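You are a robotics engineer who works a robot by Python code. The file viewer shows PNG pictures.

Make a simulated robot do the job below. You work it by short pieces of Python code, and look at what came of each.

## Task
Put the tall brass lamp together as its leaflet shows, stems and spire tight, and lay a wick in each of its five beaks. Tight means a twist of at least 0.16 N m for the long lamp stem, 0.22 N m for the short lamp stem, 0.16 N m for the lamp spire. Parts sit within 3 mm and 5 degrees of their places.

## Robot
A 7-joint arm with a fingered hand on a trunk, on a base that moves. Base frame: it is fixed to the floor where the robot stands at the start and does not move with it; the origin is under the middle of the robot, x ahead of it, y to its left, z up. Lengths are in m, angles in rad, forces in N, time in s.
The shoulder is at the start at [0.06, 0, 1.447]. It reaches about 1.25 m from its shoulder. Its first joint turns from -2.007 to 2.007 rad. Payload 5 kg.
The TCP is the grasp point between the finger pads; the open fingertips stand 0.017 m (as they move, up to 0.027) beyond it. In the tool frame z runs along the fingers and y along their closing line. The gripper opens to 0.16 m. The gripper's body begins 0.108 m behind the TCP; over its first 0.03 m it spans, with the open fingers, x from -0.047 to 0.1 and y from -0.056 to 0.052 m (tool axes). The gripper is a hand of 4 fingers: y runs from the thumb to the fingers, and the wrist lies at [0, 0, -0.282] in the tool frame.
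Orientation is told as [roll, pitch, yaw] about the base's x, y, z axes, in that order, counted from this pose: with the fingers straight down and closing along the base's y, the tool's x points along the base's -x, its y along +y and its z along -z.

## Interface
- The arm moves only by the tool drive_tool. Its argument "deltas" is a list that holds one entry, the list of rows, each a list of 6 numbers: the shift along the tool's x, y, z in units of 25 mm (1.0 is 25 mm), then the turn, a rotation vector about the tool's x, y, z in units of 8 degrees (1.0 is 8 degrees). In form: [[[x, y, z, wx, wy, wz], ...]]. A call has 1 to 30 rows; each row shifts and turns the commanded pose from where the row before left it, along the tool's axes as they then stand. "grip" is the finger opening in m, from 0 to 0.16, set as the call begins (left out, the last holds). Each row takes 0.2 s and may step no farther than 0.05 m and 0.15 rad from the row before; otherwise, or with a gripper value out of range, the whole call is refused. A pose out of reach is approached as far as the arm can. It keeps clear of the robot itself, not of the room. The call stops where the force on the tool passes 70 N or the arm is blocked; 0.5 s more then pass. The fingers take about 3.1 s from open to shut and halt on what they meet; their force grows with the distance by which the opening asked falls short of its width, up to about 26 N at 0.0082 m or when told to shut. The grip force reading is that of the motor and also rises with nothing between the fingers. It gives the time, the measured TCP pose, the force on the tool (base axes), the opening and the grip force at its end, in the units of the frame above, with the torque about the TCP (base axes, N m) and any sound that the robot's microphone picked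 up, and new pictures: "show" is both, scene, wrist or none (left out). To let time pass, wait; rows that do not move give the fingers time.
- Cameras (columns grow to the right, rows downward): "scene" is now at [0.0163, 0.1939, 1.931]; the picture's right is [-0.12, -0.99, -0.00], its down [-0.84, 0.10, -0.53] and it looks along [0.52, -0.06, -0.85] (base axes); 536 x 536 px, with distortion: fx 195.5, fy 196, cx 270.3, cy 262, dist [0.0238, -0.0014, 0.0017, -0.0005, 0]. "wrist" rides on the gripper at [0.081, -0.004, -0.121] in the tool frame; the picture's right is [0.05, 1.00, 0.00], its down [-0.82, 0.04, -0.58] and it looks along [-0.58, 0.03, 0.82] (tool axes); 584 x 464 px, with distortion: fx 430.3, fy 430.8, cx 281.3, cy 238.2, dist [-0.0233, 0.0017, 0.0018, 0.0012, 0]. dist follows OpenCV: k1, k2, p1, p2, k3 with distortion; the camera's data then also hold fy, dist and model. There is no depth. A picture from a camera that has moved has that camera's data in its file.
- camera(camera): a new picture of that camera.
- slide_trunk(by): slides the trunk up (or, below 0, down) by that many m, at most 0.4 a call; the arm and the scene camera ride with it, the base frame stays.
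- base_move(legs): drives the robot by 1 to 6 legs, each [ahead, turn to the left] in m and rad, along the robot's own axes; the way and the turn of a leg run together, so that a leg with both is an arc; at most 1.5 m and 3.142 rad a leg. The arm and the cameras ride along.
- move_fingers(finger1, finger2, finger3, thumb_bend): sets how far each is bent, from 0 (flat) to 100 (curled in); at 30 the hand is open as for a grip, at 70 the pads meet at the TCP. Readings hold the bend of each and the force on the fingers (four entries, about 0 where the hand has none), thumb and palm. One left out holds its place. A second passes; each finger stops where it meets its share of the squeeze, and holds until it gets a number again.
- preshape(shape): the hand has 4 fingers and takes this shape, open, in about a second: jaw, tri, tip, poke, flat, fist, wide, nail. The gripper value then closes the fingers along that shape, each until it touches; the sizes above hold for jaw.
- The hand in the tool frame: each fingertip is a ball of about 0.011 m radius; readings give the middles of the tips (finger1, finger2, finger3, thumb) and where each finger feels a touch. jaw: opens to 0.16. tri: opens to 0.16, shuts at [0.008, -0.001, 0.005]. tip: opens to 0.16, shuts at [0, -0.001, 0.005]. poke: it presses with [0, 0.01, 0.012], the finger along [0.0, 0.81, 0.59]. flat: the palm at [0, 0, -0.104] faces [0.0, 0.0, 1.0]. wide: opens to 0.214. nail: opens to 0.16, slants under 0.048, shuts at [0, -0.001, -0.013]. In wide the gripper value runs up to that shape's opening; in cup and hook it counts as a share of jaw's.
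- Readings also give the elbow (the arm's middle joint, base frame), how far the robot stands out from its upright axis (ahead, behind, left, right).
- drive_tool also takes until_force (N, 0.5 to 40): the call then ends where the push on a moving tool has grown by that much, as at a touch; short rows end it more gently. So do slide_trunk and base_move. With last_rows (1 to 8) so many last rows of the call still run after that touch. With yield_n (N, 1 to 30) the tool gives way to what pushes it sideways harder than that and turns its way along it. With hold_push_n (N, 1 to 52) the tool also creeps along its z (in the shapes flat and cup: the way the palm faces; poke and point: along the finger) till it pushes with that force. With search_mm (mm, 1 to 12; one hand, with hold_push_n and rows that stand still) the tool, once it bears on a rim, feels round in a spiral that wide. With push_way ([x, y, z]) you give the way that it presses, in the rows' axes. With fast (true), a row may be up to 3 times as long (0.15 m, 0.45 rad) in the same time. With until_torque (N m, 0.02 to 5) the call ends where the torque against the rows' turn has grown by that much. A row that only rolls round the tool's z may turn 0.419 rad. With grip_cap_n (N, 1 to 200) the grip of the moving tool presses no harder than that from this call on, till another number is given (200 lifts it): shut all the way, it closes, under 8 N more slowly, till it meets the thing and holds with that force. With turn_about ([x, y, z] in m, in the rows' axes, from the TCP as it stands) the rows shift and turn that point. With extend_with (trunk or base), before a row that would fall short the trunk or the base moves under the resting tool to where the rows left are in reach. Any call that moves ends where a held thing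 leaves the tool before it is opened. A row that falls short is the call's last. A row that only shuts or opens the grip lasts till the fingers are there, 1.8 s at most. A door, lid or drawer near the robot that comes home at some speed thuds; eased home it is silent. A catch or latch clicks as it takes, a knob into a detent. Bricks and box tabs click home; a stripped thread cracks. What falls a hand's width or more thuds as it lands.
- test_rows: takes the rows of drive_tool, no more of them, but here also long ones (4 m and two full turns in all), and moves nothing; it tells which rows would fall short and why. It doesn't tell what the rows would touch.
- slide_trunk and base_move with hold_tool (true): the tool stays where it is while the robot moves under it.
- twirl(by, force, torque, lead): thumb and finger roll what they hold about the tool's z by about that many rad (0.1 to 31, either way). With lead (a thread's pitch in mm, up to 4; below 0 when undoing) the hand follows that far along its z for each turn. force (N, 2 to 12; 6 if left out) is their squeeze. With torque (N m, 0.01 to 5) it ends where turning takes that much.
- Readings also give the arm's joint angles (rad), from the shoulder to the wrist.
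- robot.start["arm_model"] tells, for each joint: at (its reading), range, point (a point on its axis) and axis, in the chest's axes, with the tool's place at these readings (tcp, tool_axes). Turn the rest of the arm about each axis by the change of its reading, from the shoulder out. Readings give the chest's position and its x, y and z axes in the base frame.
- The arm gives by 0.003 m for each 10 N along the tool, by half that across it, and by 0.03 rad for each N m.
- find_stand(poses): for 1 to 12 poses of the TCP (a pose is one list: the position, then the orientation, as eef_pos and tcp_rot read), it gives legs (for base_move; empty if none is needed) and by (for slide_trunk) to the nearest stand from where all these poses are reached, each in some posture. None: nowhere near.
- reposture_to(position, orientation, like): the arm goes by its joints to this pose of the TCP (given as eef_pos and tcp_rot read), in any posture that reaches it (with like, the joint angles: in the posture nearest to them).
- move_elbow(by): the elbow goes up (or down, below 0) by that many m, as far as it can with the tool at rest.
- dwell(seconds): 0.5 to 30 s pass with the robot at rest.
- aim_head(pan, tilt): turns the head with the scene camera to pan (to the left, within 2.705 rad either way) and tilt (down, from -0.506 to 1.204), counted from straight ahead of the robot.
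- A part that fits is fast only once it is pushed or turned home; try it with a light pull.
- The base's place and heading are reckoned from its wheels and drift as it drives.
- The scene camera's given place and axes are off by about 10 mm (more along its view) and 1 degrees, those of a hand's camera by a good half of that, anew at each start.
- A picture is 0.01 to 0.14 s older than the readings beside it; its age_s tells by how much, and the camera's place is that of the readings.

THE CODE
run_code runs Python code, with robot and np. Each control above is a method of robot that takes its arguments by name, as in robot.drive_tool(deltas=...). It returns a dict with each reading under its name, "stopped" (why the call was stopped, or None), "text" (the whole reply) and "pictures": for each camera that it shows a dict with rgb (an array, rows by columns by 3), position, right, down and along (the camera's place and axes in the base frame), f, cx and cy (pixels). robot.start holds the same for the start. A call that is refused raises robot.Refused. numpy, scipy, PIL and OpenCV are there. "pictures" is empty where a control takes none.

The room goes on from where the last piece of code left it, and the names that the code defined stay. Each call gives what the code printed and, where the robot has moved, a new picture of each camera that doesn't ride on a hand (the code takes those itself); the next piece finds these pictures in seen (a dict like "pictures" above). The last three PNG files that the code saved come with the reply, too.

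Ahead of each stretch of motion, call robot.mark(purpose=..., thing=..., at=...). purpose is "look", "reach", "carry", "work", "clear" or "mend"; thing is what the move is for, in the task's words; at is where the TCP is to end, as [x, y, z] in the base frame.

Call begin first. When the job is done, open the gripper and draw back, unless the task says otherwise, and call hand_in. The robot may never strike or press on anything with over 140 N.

Request:
begin()

```text
The code runs in /workdir/runs/start0.
time_s: 0.0
eef_pos: [0.5166, -0.3095, 1.0572]
tcp_rot: [0.0, 0.001, 0.0]
ft_force: [-0.1, -0.1, -0.4]
ft_torque: [0.03, -0.01, -0.01]
width: 0.1601
finger_force: 0.1
shape: jaw
bend: [30.0, 30.0, 30.0, 30.0]
finger forces: [0.1, 0.1, 0.1, 0.1, 0.0, 0.0]
fingertips: [[0.031, 0.0898, 0.0065], [0.0001, 0.0902, 0.0066], [-0.0301, 0.0907, 0.0065], [0.0001, -0.092, 0.0043]]
joint angles: [0.691, 0.791, 0.113, 2.075, -0.286, 0.29, -1.906]
elbow: [0.3619, -0.2436, 1.7691]
trunk travel left (down, up): [-0.802, 0.188]
robot x, y, heading: [-0.0014, 0.0033, -0.001]
stands out: [0.58, 0.31, 0.35, 0.418]
chest position: [0.0015, 0.0002, 1.4472]
chest axes: [[1.0, 0.0, -0.0001], [0.0, 1.0, 0.0001], [0.0001, -0.0001, 1.0]]
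head pan, tilt: [-0.12, 1.014]
at 0 s; pictures: scene
```

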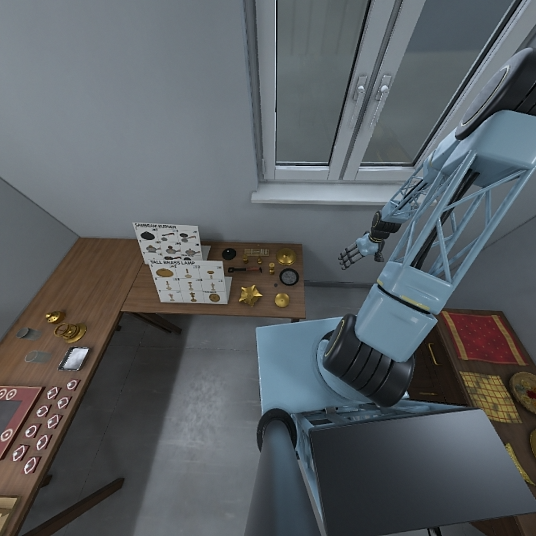

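```python
from PIL import Image
import cv2
print(robot.start.keys())
print(robot.start['text'])
print(robot.start['arm_model'])
p=robot.start['pictures']['scene']
print({k:v for k,v in p.items() if k!='rgb'})
im=Image.fromarray(p['rgb'])
im.crop((120,210,320,330)).resize((1400,840),Image.LANCZOS).save('a.png')
im.crop((0,290,130,490)).resize((780,1200),Image.LANCZOS).save('b.png')
w=robot.camera(camera='wrist')
print(w['text'])
Image.fromarray(w['pictures']['wrist']['rgb']).save('c.png')
print({k:v for k,v in w['pictures']['wrist'].items() if k!='rgb'})
```

```text
dict_keys(['stopped', 'text', 'time_s', 'eef_pos', 'tcp_rot', 'ft_force', 'ft_torque', 'width', 'finger_force', 'shape', 'bend', 'finger forces', 'fingertips', 'joint angles', 'elbow', 'trunk travel left (down, up)', 'robot x, y, heading', 'stands out', 'chest position', 'chest axes', 'head pan, tilt', 'pictures', 'arm_model'])
time_s: 0.0
eef_pos: [0.5166, -0.3095, 1.0572]
tcp_rot: [0.0, 0.001, 0.0]
ft_force: [-0.1, -0.1, -0.4]
ft_torque: [0.03, -0.01, -0.01]
width: 0.1601
finger_force: 0.1
shape: jaw
bend: [30.0, 30.0, 30.0, 30.0]
finger forces: [0.1, 0.1, 0.1, 0.1, 0.0, 0.0]
fingertips: [[0.031, 0.0898, 0.0065], [0.0001, 0.0902, 0.0066], [-0.0301, 0.0907, 0.0065], [0.0001, -0.092, 0.0043]]
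joint angles: [0.691, 0.791, 0.113, 2.075, -0.286, 0.29, -1.906]
elbow: [0.3619, -0.2436, 1.7691]
trunk travel left (down, up): [-0.802, 0.188]
robot x, y, heading: [-0.0014, 0.0033, -0.001]
stands out: [0.58, 0.31, 0.35, 0.418]
chest position: [0.0015, 0.0002, 1.4472]
chest axes: [[1.0, 0.0, -0.0001], [0.0, 1.0, 0.0001], [0.0001, -0.0001, 1.0]]
head pan, tilt: [-0.12, 1.014]
{'at': [0.69185, 0.79029, 0.11414, 2.07555, -0.28676, 0.29042, -1.90677], 'range': [[-1.95477, 1.95477], [-0.31416, 2.70526], [-2.56563, 2.56563], [0.03491, 2.56563], [-2.86234, 2.86234], [-2.00713, 2.00713], [-3.00197, 3.00197]], 'point': [[0.0599, 0.0001, -0.0999], [0.0599, 0.0001, 0.0001], [0.1418, -0.0678, 0.1055], [0.3594, -0.2416, 0.3209], [0.4327, -0.2802, 0.1915], [0.5174, -0.3098, -0.1087], [0.5174, -0.3098, -0.1787]], 'axis': [[0.0001, -0.0001, -1.0], [0.6379, 0.7701, 0.0], [0.5471, -0.4532, 0.7037], [0.572, 0.8162, 0.0809], [0.2703, -0.0945, -0.9581], [0.3297, 0.9441, -0.0001], [0.0, -0.0001, -1.0]], 'slides': [False, False, False, False, False, False, False], 'tcp': [0.5174, -0.3098, -0.3905], 'tool_axes': [[-1.0, 0.0, 0.0], [0.0, 1.0, -0.0001], [0.0, -0.0001, -1.0]]}
{'position': array([0.0163, 0.1939, 1.931 ]), 'right': array([-1.194e-01, -9.928e-01, -1.000e-04]), 'down': array([-0.8432,  0.1015, -0.5279]), 'along': array([ 0.5241, -0.063 , -0.8493]), 'f': 195.5, 'cx': 270.3, 'cy': 262.0, 'fy': 196.0, 'dist': array([ 0.0238, -0.0014,  0.0017, -0.0005,  0.    ]), 'model': 'radial', 'age_s': 0.031}
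taken
{'position': array([ 0.4371, -0.314 ,  1.1781]), 'right': array([-5.160e-02,  9.987e-01, -2.000e-04]), 'down': array([0.8155, 0.0423, 0.5773]), 'along': array([ 0.5765,  0.0296, -0.8166]), 'f': 430.3, 'cx': 281.3, 'cy': 238.2, 'fy': 430.8, 'dist': array([-0.0233,  0.0017,  0.0018,  0.0012,  0.    ]), 'model': 'radial', 'age_s': 0.025}
at 0 s; pictures: a.png, b.png, c.png
```

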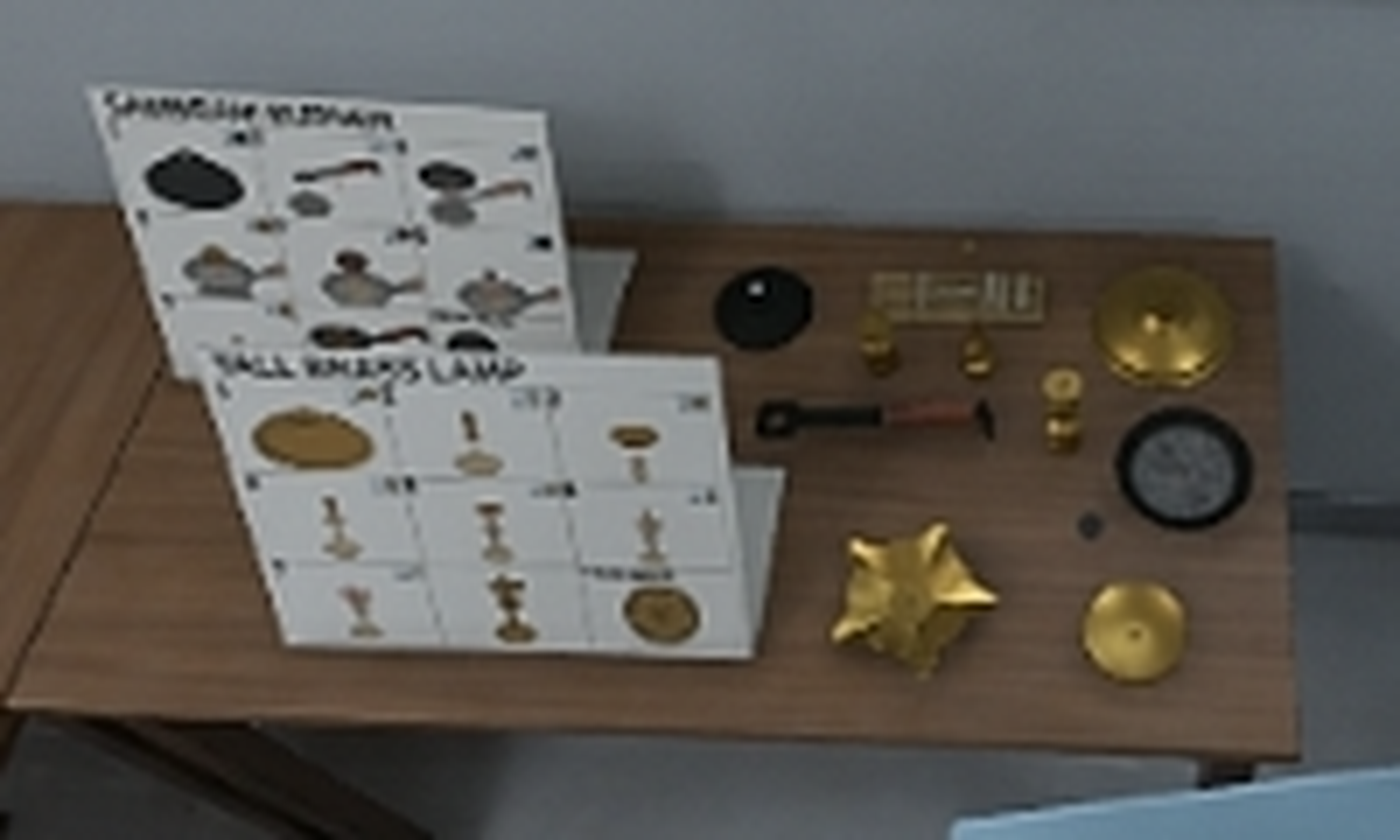

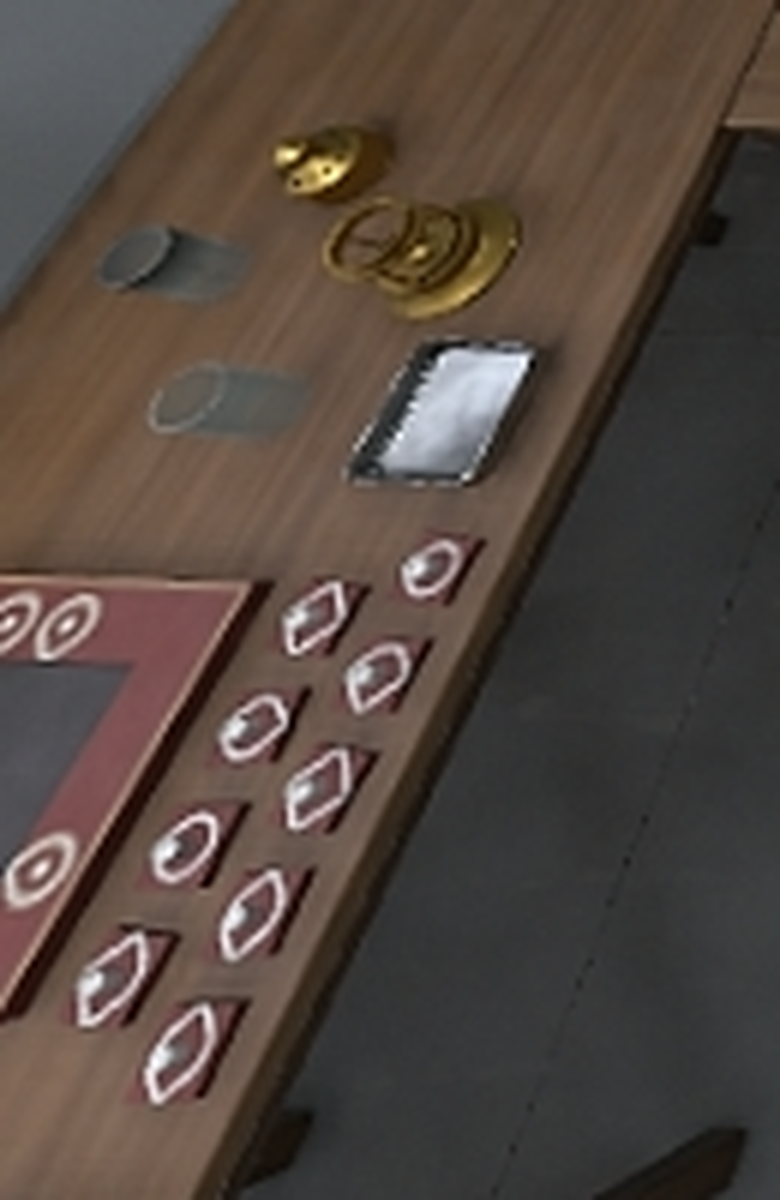

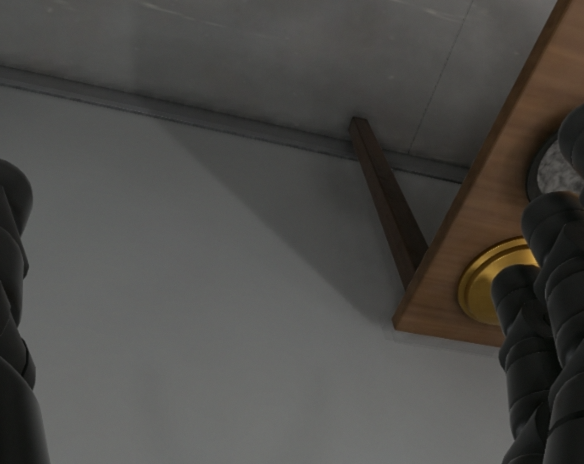

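```python
from scipy.spatial.transform import Rotation as Rot
np.set_printoptions(precision=4,suppress=True,linewidth=150)
def Kof(p): return np.array([[p['f'],0,p['cx']],[0,p['fy'],p['cy']],[0,0,1.]])
def Rof(p): return np.array([p['right'],p['down'],p['along']]).T
def ray(p,u,v):
    x=cv2.undistortPoints(np.array([[[u,v]]],float),Kof(p),np.array(p['dist'],float))[0,0]
    d=Rof(p)@np.array([x[0],x[1],1.]); return np.array(p['position']),d/np.linalg.norm(d)
def onz(p,u,v,z):
    o,d=ray(p,u,v); return o+d*(z-o[2])/d[2]
def proj(p,X):
    X=np.atleast_2d(np.array(X,float)); c=(X-p['position'])@Rof(p)
    return cv2.projectPoints(c,np.zeros(3),np.zeros(3),Kof(p),np.array(p['dist'],float))[0][:,0]
def tri(obs):
    A=np.zeros((3,3));b=np.zeros(3);rs=[]
    for p,u,v in obs:
        o,d=ray(p,u,v);M=np.eye(3)-np.outer(d,d);A+=M;b+=M@o;rs.append((o,M))
    X=np.linalg.solve(A,b);return X,[float(np.linalg.norm(M@(X-o))) for o,M in rs]
def crop(p,box,s,name):
    Image.fromarray(p['rgb']).crop(box).resize((int((box[2]-box[0])*s),int((box[3]-box[1])*s)),Image.BICUBIC).save(name)
S0=p; W0=w['pictures']['wrist']
print(tri([(S0,302.1,244.3),(W0,395,329)]))
print(tri([(S0,302.1,244.3),(W0,393,322)]))
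crop(W0,(380,0,584,360),4,'a.png')
for z in (0.7,0.75,0.8):
    print(z)
    for n,(u,v) in dict(cornerFR=(1275,240),cornerNR=(1298,755),base=(1165,325),star=(910,600),drip=(1135,632),stem1=(1062,440),stem2=(880,360),spire=(978,365),wicks=(955,297),leafL=(285,645),leafR=(752,657),ash=(1185,468)).items():
        print(n,onz(S0,120+u/7,210+v/7,z))
```

```text
(array([ 0.851 , -0.1419,  0.7833]), [0.002623597248422014, 0.002623597248422058])
(array([ 0.8541, -0.143 ,  0.7728]), [0.00122909371483772, 0.0012290937148377726])
0.7
cornerFR [ 0.9084 -0.1652  0.7   ]
cornerNR [ 0.3408 -0.0673  0.7   ]
base [ 0.8105 -0.0242  0.7   ]
star [0.5293 0.269  0.7   ]
drip [0.472  0.0604 0.7   ]
stem1 [0.684  0.1034 0.7   ]
stem2 [0.8027 0.2832 0.7   ]
spire [0.7841 0.1806 0.7   ]
wicks [0.874  0.1976 0.7   ]
leafL [0.5568 0.8489 0.7   ]
leafR [0.491  0.4187 0.7   ]
ash [ 0.6373 -0.0161  0.7   ]
0.75
cornerFR [ 0.8721 -0.1506  0.75  ]
cornerNR [ 0.3276 -0.0567  0.75  ]
base [ 0.7782 -0.0153  0.75  ]
star [0.5085 0.2659 0.75  ]
drip [0.4535 0.0658 0.75  ]
stem1 [0.6569 0.1071 0.75  ]
stem2 [0.7708 0.2796 0.75  ]
spire [0.7529 0.1811 0.75  ]
wicks [0.8391 0.1975 0.75  ]
leafL [0.5349 0.8223 0.75  ]
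leafR [0.4717 0.4095 0.75  ]
ash [ 0.6121 -0.0075  0.75  ]
0.8
cornerFR [ 0.8359 -0.136   0.8   ]
cornerNR [ 0.3145 -0.0461  0.8   ]
base [ 0.7459 -0.0065  0.8   ]
star [0.4877 0.2629 0.8   ]
drip [0.435  0.0712 0.8   ]
stem1 [0.6298 0.1108 0.8   ]
stem2 [0.7389 0.2759 0.8   ]
spire [0.7217 0.1817 0.8   ]
wicks [0.8043 0.1973 0.8   ]
leafL [0.5129 0.7957 0.8   ]
leafR [0.4525 0.4004 0.8   ]
ash [0.5869 0.001  0.8   ]
at 0 s; pictures: a.png
```

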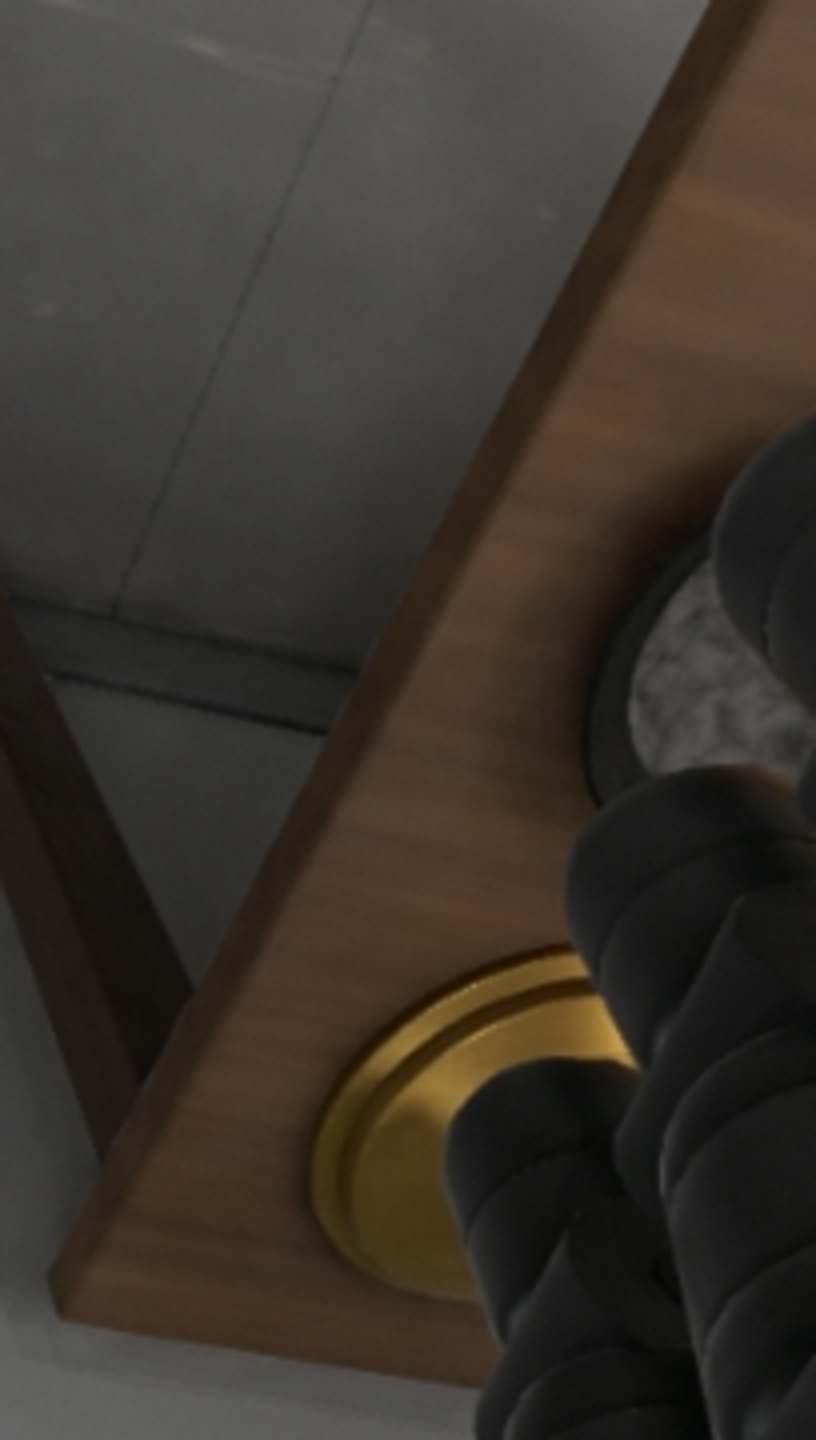

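```python
from scipy.spatial.transform import Slerp
R0=np.diag([-1.,1,-1])
def RT(roll=0,pitch=0,yaw=0): return Rot.from_euler('xyz',[roll,pitch,yaw]).as_matrix()@R0
def RY(yaw_deg,tilt_deg=0,roll_deg=0):
    # yaw about base z, tilt>0: fingers swing toward the camera's look direction (tool -x)
    return Rot.from_euler('z',yaw_deg,degrees=True).as_matrix()@Rot.from_euler('y',-tilt_deg,degrees=True).as_matrix()@Rot.from_euler('x',roll_deg,degrees=True).as_matrix()@R0
st=dict(robot.start)
def upd(r):
    global st
    st=r; return r
def pose(): return np.array(st['eef_pos'],float),RT(*st['tcp_rot'])
def brief(r=None,extra=()):
    r=r or st
    for k in ('stopped','time_s','eef_pos','tcp_rot','ft_force','ft_torque','width','finger_force','joint angles')+tuple(extra):
        print(k,r.get(k),end=' | ')
    print()
def rows_from(poses,start=None):
    p,R=start or pose(); rows=[]
    for q,Q in poses:
        d=R.T@(np.array(q)-p); w=Rot.from_matrix(R.T@Q).as_rotvec()
        rows.append([float(x) for x in list(d/0.025)+list(w/np.radians(8))]); p,R=np.array(q,float),Q
    return rows
def plan(wps,step=0.04,ang=0.13,blend=0.04,start=None,ease=True):
    p0,Q0=start or pose()
    P=[p0]+[np.array(w[0],float) for w in wps]; Q=[Q0]
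    for w in wps: Q.append(Q[-1] if w[1] is None else w[1])
    L=[max(np.linalg.norm(P[i+1]-P[i])/step,Rot.from_matrix(Q[i].T@Q[i+1]).magnitude()/ang,1e-6) for i in range(len(P)-1)]
    T=np.concatenate([[0],np.cumsum(L)]); sl=Slerp(T,Rot.from_matrix(np.array(Q))); P=np.array(P)
    lin=lambda t: np.array([np.interp(t,T,P[:,k]) for k in range(3)])
    def pos(t):
        for i in range(1,len(P)-1):
            a=min(L[i-1]*0.5,L[i-1]*blend/max(np.linalg.norm(P[i]-P[i-1]),1e-9)); b=min(L[i]*0.5,L[i]*blend/max(np.linalg.norm(P[i+1]-P[i]),1e-9))
            if blend>0 and T[i]-a<t<T[i]+b:
                s=(t-T[i]+a)/(a+b); return (1-s)**2*lin(T[i]-a)+2*s*(1-s)*P[i]+s*s*lin(T[i]+b)
        return lin(t)
    n=max(1,int(np.ceil(T[-1])))
    wts=np.ones(n)
    if ease and T[-1]>1.5:
        n=max(1,int(np.ceil(T[-1]-1.1))); wts=np.concatenate([[0.5],np.ones(n),[0.45,0.15]])
    ts=np.minimum(np.cumsum(wts)/wts.sum()*T[-1],T[-1])
    return [(pos(t),sl(t).as_matrix()) for t in ts]
def go(wps,step=0.04,ang=0.13,blend=0.04,start=None,ease=True,hold=0,**kw):
    rows=rows_from(plan(wps,step,ang,blend,start,ease),start)+[[0.]*6]*hold
    for i in range(0,len(rows),30):
        r=upd(robot.drive_tool(deltas=[rows[i:i+30]],**kw))
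        if r['stopped']: break
    brief(); return r
def test(wps,start=None,**kw):
    rows=rows_from(plan(wps,start=start,**kw),start); print(len(rows),robot.test_rows(deltas=[rows[:30]])['text'])
PICS={}
def snap(name,cam='wrist',n=4,save=None,s=2):
    ps=[robot.camera(camera=cam)['pictures'][cam] for _ in range(n)]
    p=dict(ps[-1]); p['rgb']=np.clip(np.mean([q['rgb'].astype(float) for q in ps],0)+.5,0,255).astype(np.uint8)
    p['tcp']=pose(); PICS[name]=p
    if save: crop(p,(0,0,p['rgb'].shape[1],p['rgb'].shape[0]),s,save)
    return p
S0=snap('S0','scene',n=8)
crop(S0,(230,160,360,260),9,'a.png')
crop(S0,(215,235,315,320),12,'b.png')
test([((0.45,0.06,1.10),RY(0)),((0.34,0.44,1.12),RY(28,12))])
```

```text
22 every row is in reach
fingertips at the last pose, as now bent (base frame): [[0.274, 0.506, 1.107], [0.3, 0.52, 1.113], [0.326, 0.534, 1.119], [0.385, 0.359, 1.116]]
at 0 s; pictures: scene, a.png, b.png
```

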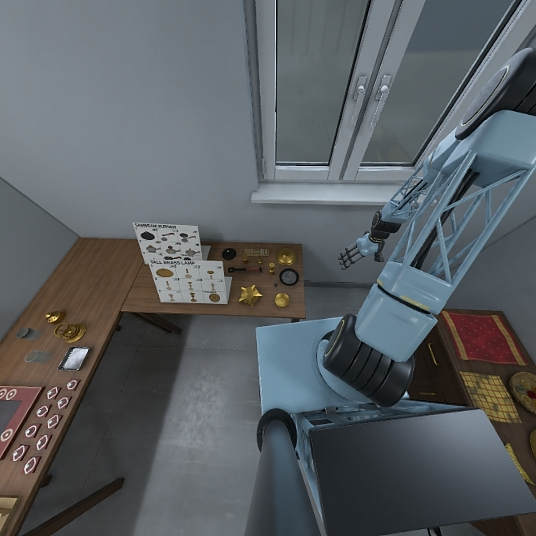

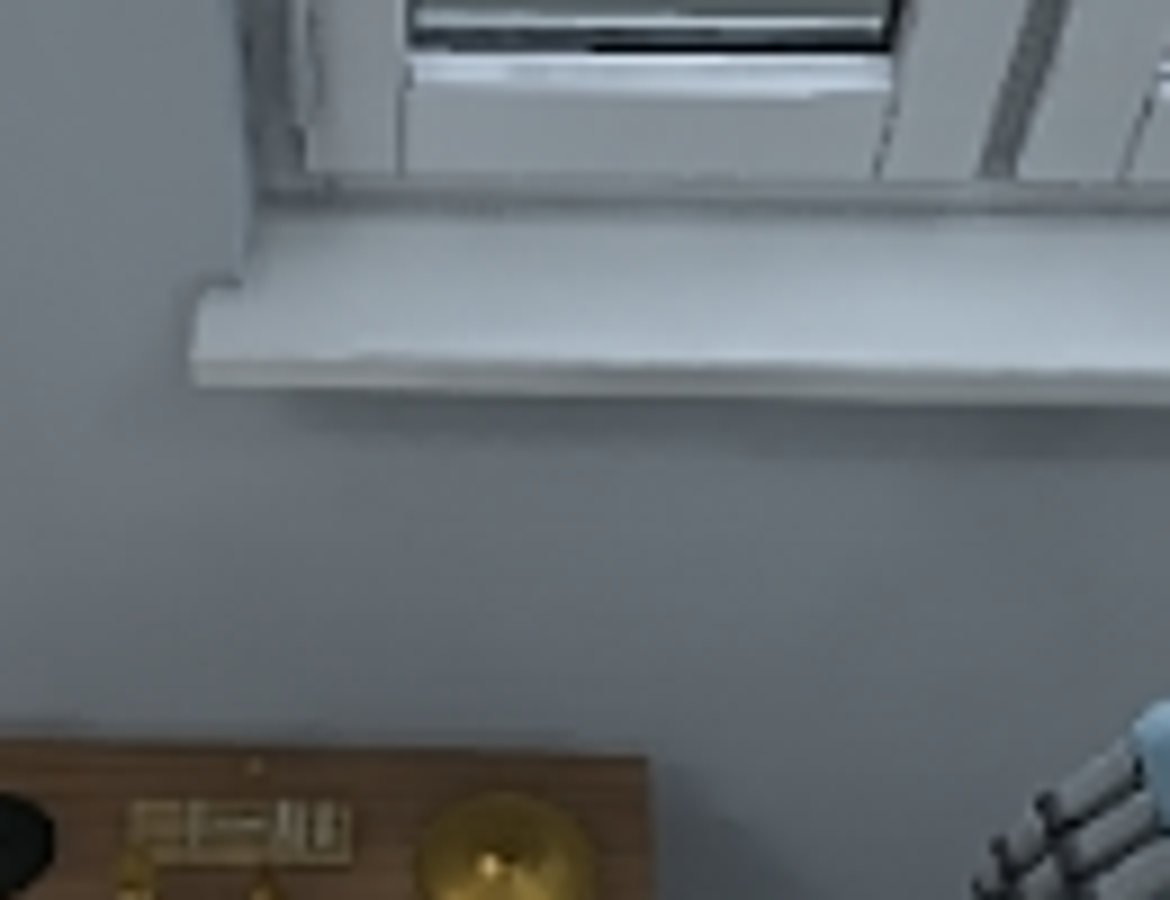

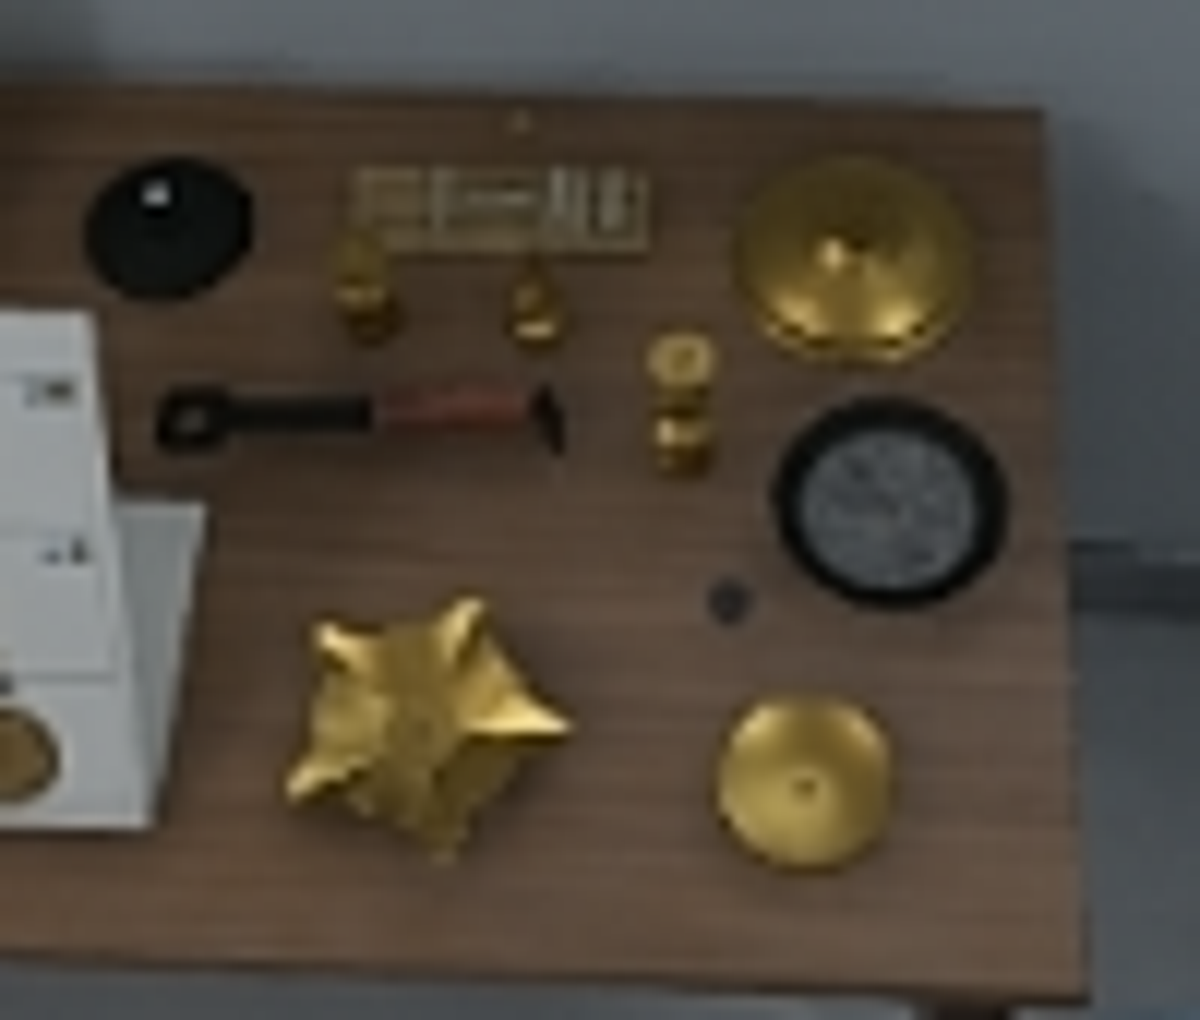

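```python
robot.mark(purpose='look',thing='leaflet of the tall brass lamp',at=[0.34,0.44,1.12])
go([((0.45,0.08,1.10),RY(0))])
A=snap('A',save='a.png')
go([((0.34,0.44,1.12),RY(28,12))])
B=snap('B')
Image.fromarray(B['rgb'][::-1,::-1]).resize((1168,928),Image.BICUBIC).save('b.png')
```

```text
stopped None | time_s 2.9 | eef_pos [0.4523, 0.0793, 1.0969] | tcp_rot [-0.001, 0.001, 0.0] | ft_force [-0.2, -0.1, -0.3] | ft_torque [-0.01, 0.0, 0.0] | width 0.1601 | finger_force 0.1 | joint angles [-0.194, 0.6, 0.007, 2.456, -0.068, 0.086, -1.304] | 
stopped None | time_s 5.8 | eef_pos [0.3361, 0.4424, 1.1212] | tcp_rot [0.0, -0.213, 0.486] | ft_force [-1.1, -1.1, -0.1] | ft_torque [0.02, -0.02, 0.02] | width 0.1601 | finger_force 0.0 | joint angles [-1.272, 0.614, -0.222, 2.3, 0.054, 0.061, -1.009] |
at 6 s; pictures: scene, a.png, b.png
```

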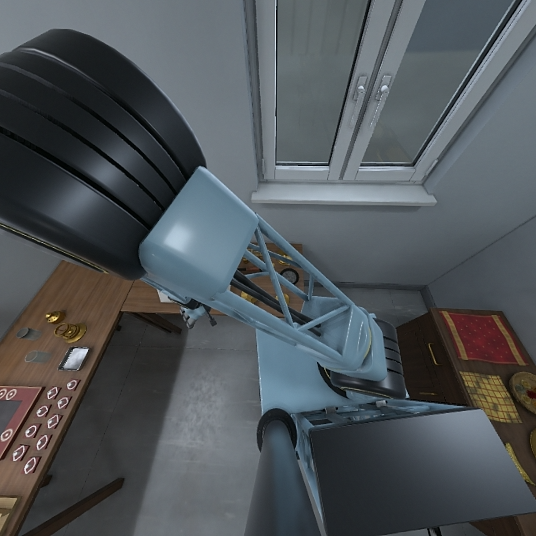

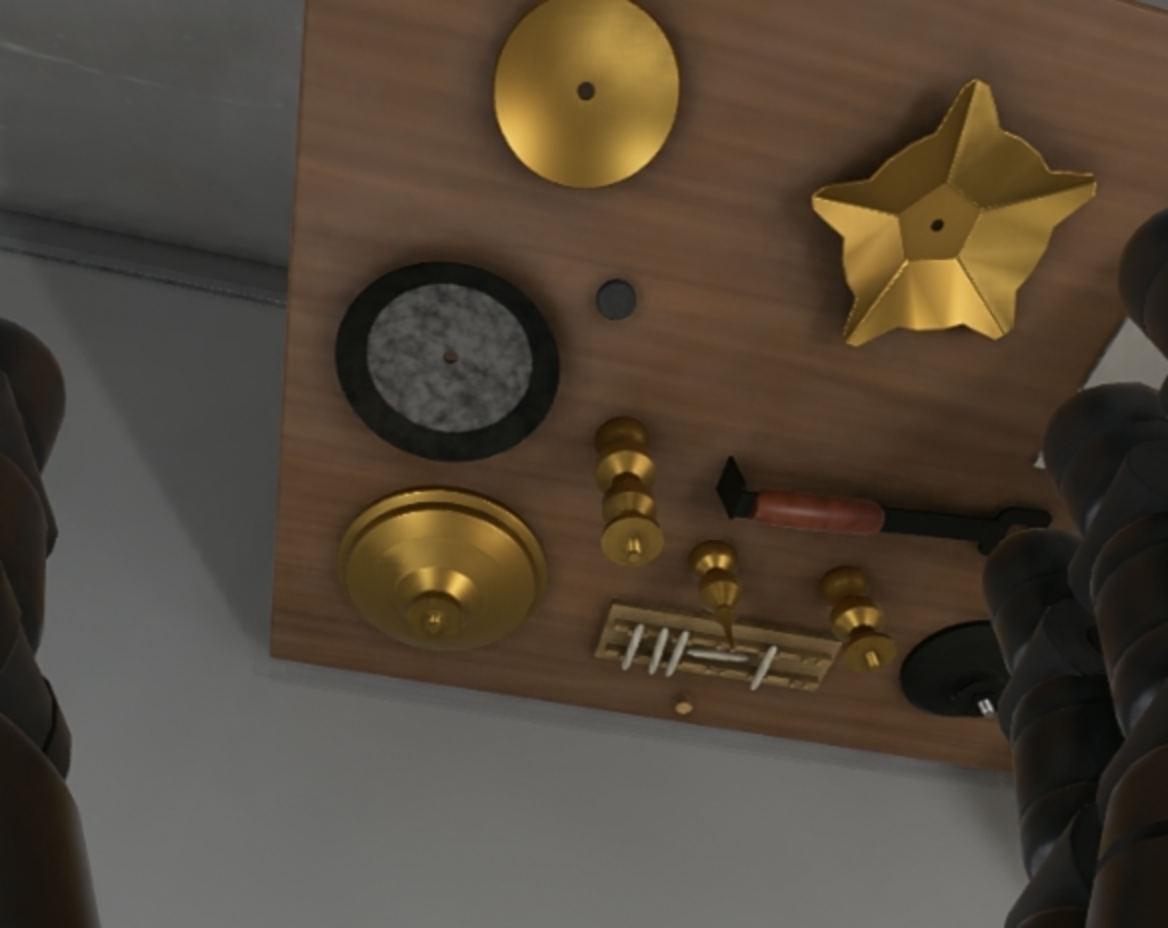

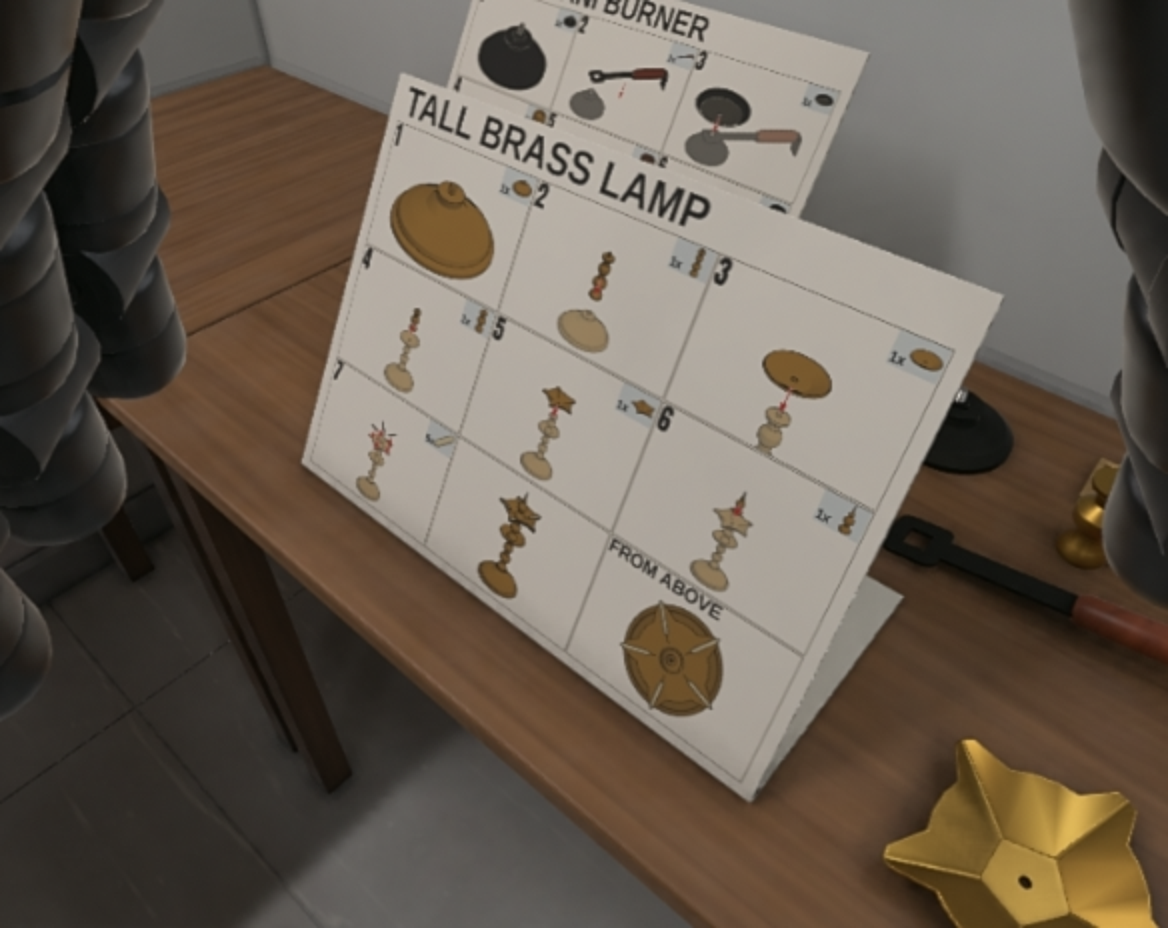

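```python
B=snap('B',n=16)
img=B['rgb'][::-1,::-1].copy()
src=np.float32([[401,73],[1003,295],[752,800],[302,463]])/2
H=cv2.getPerspectiveTransform(src,np.float32([[0,0],[1800,0],[1800,1300],[0,1300]]))
Image.fromarray(cv2.warpPerspective(img,H,(1800,1300),flags=cv2.INTER_CUBIC)).save('a.png')
Image.fromarray(A['rgb'][190:370,160:460][::-1,::-1]).resize((1800,1080),Image.BICUBIC).save('b.png')
Image.fromarray(img[180:370,160:390]).resize((1610,1330),Image.BICUBIC).save('c.png')
```

```text
at 6 s; pictures: a.png, b.png, c.png
```

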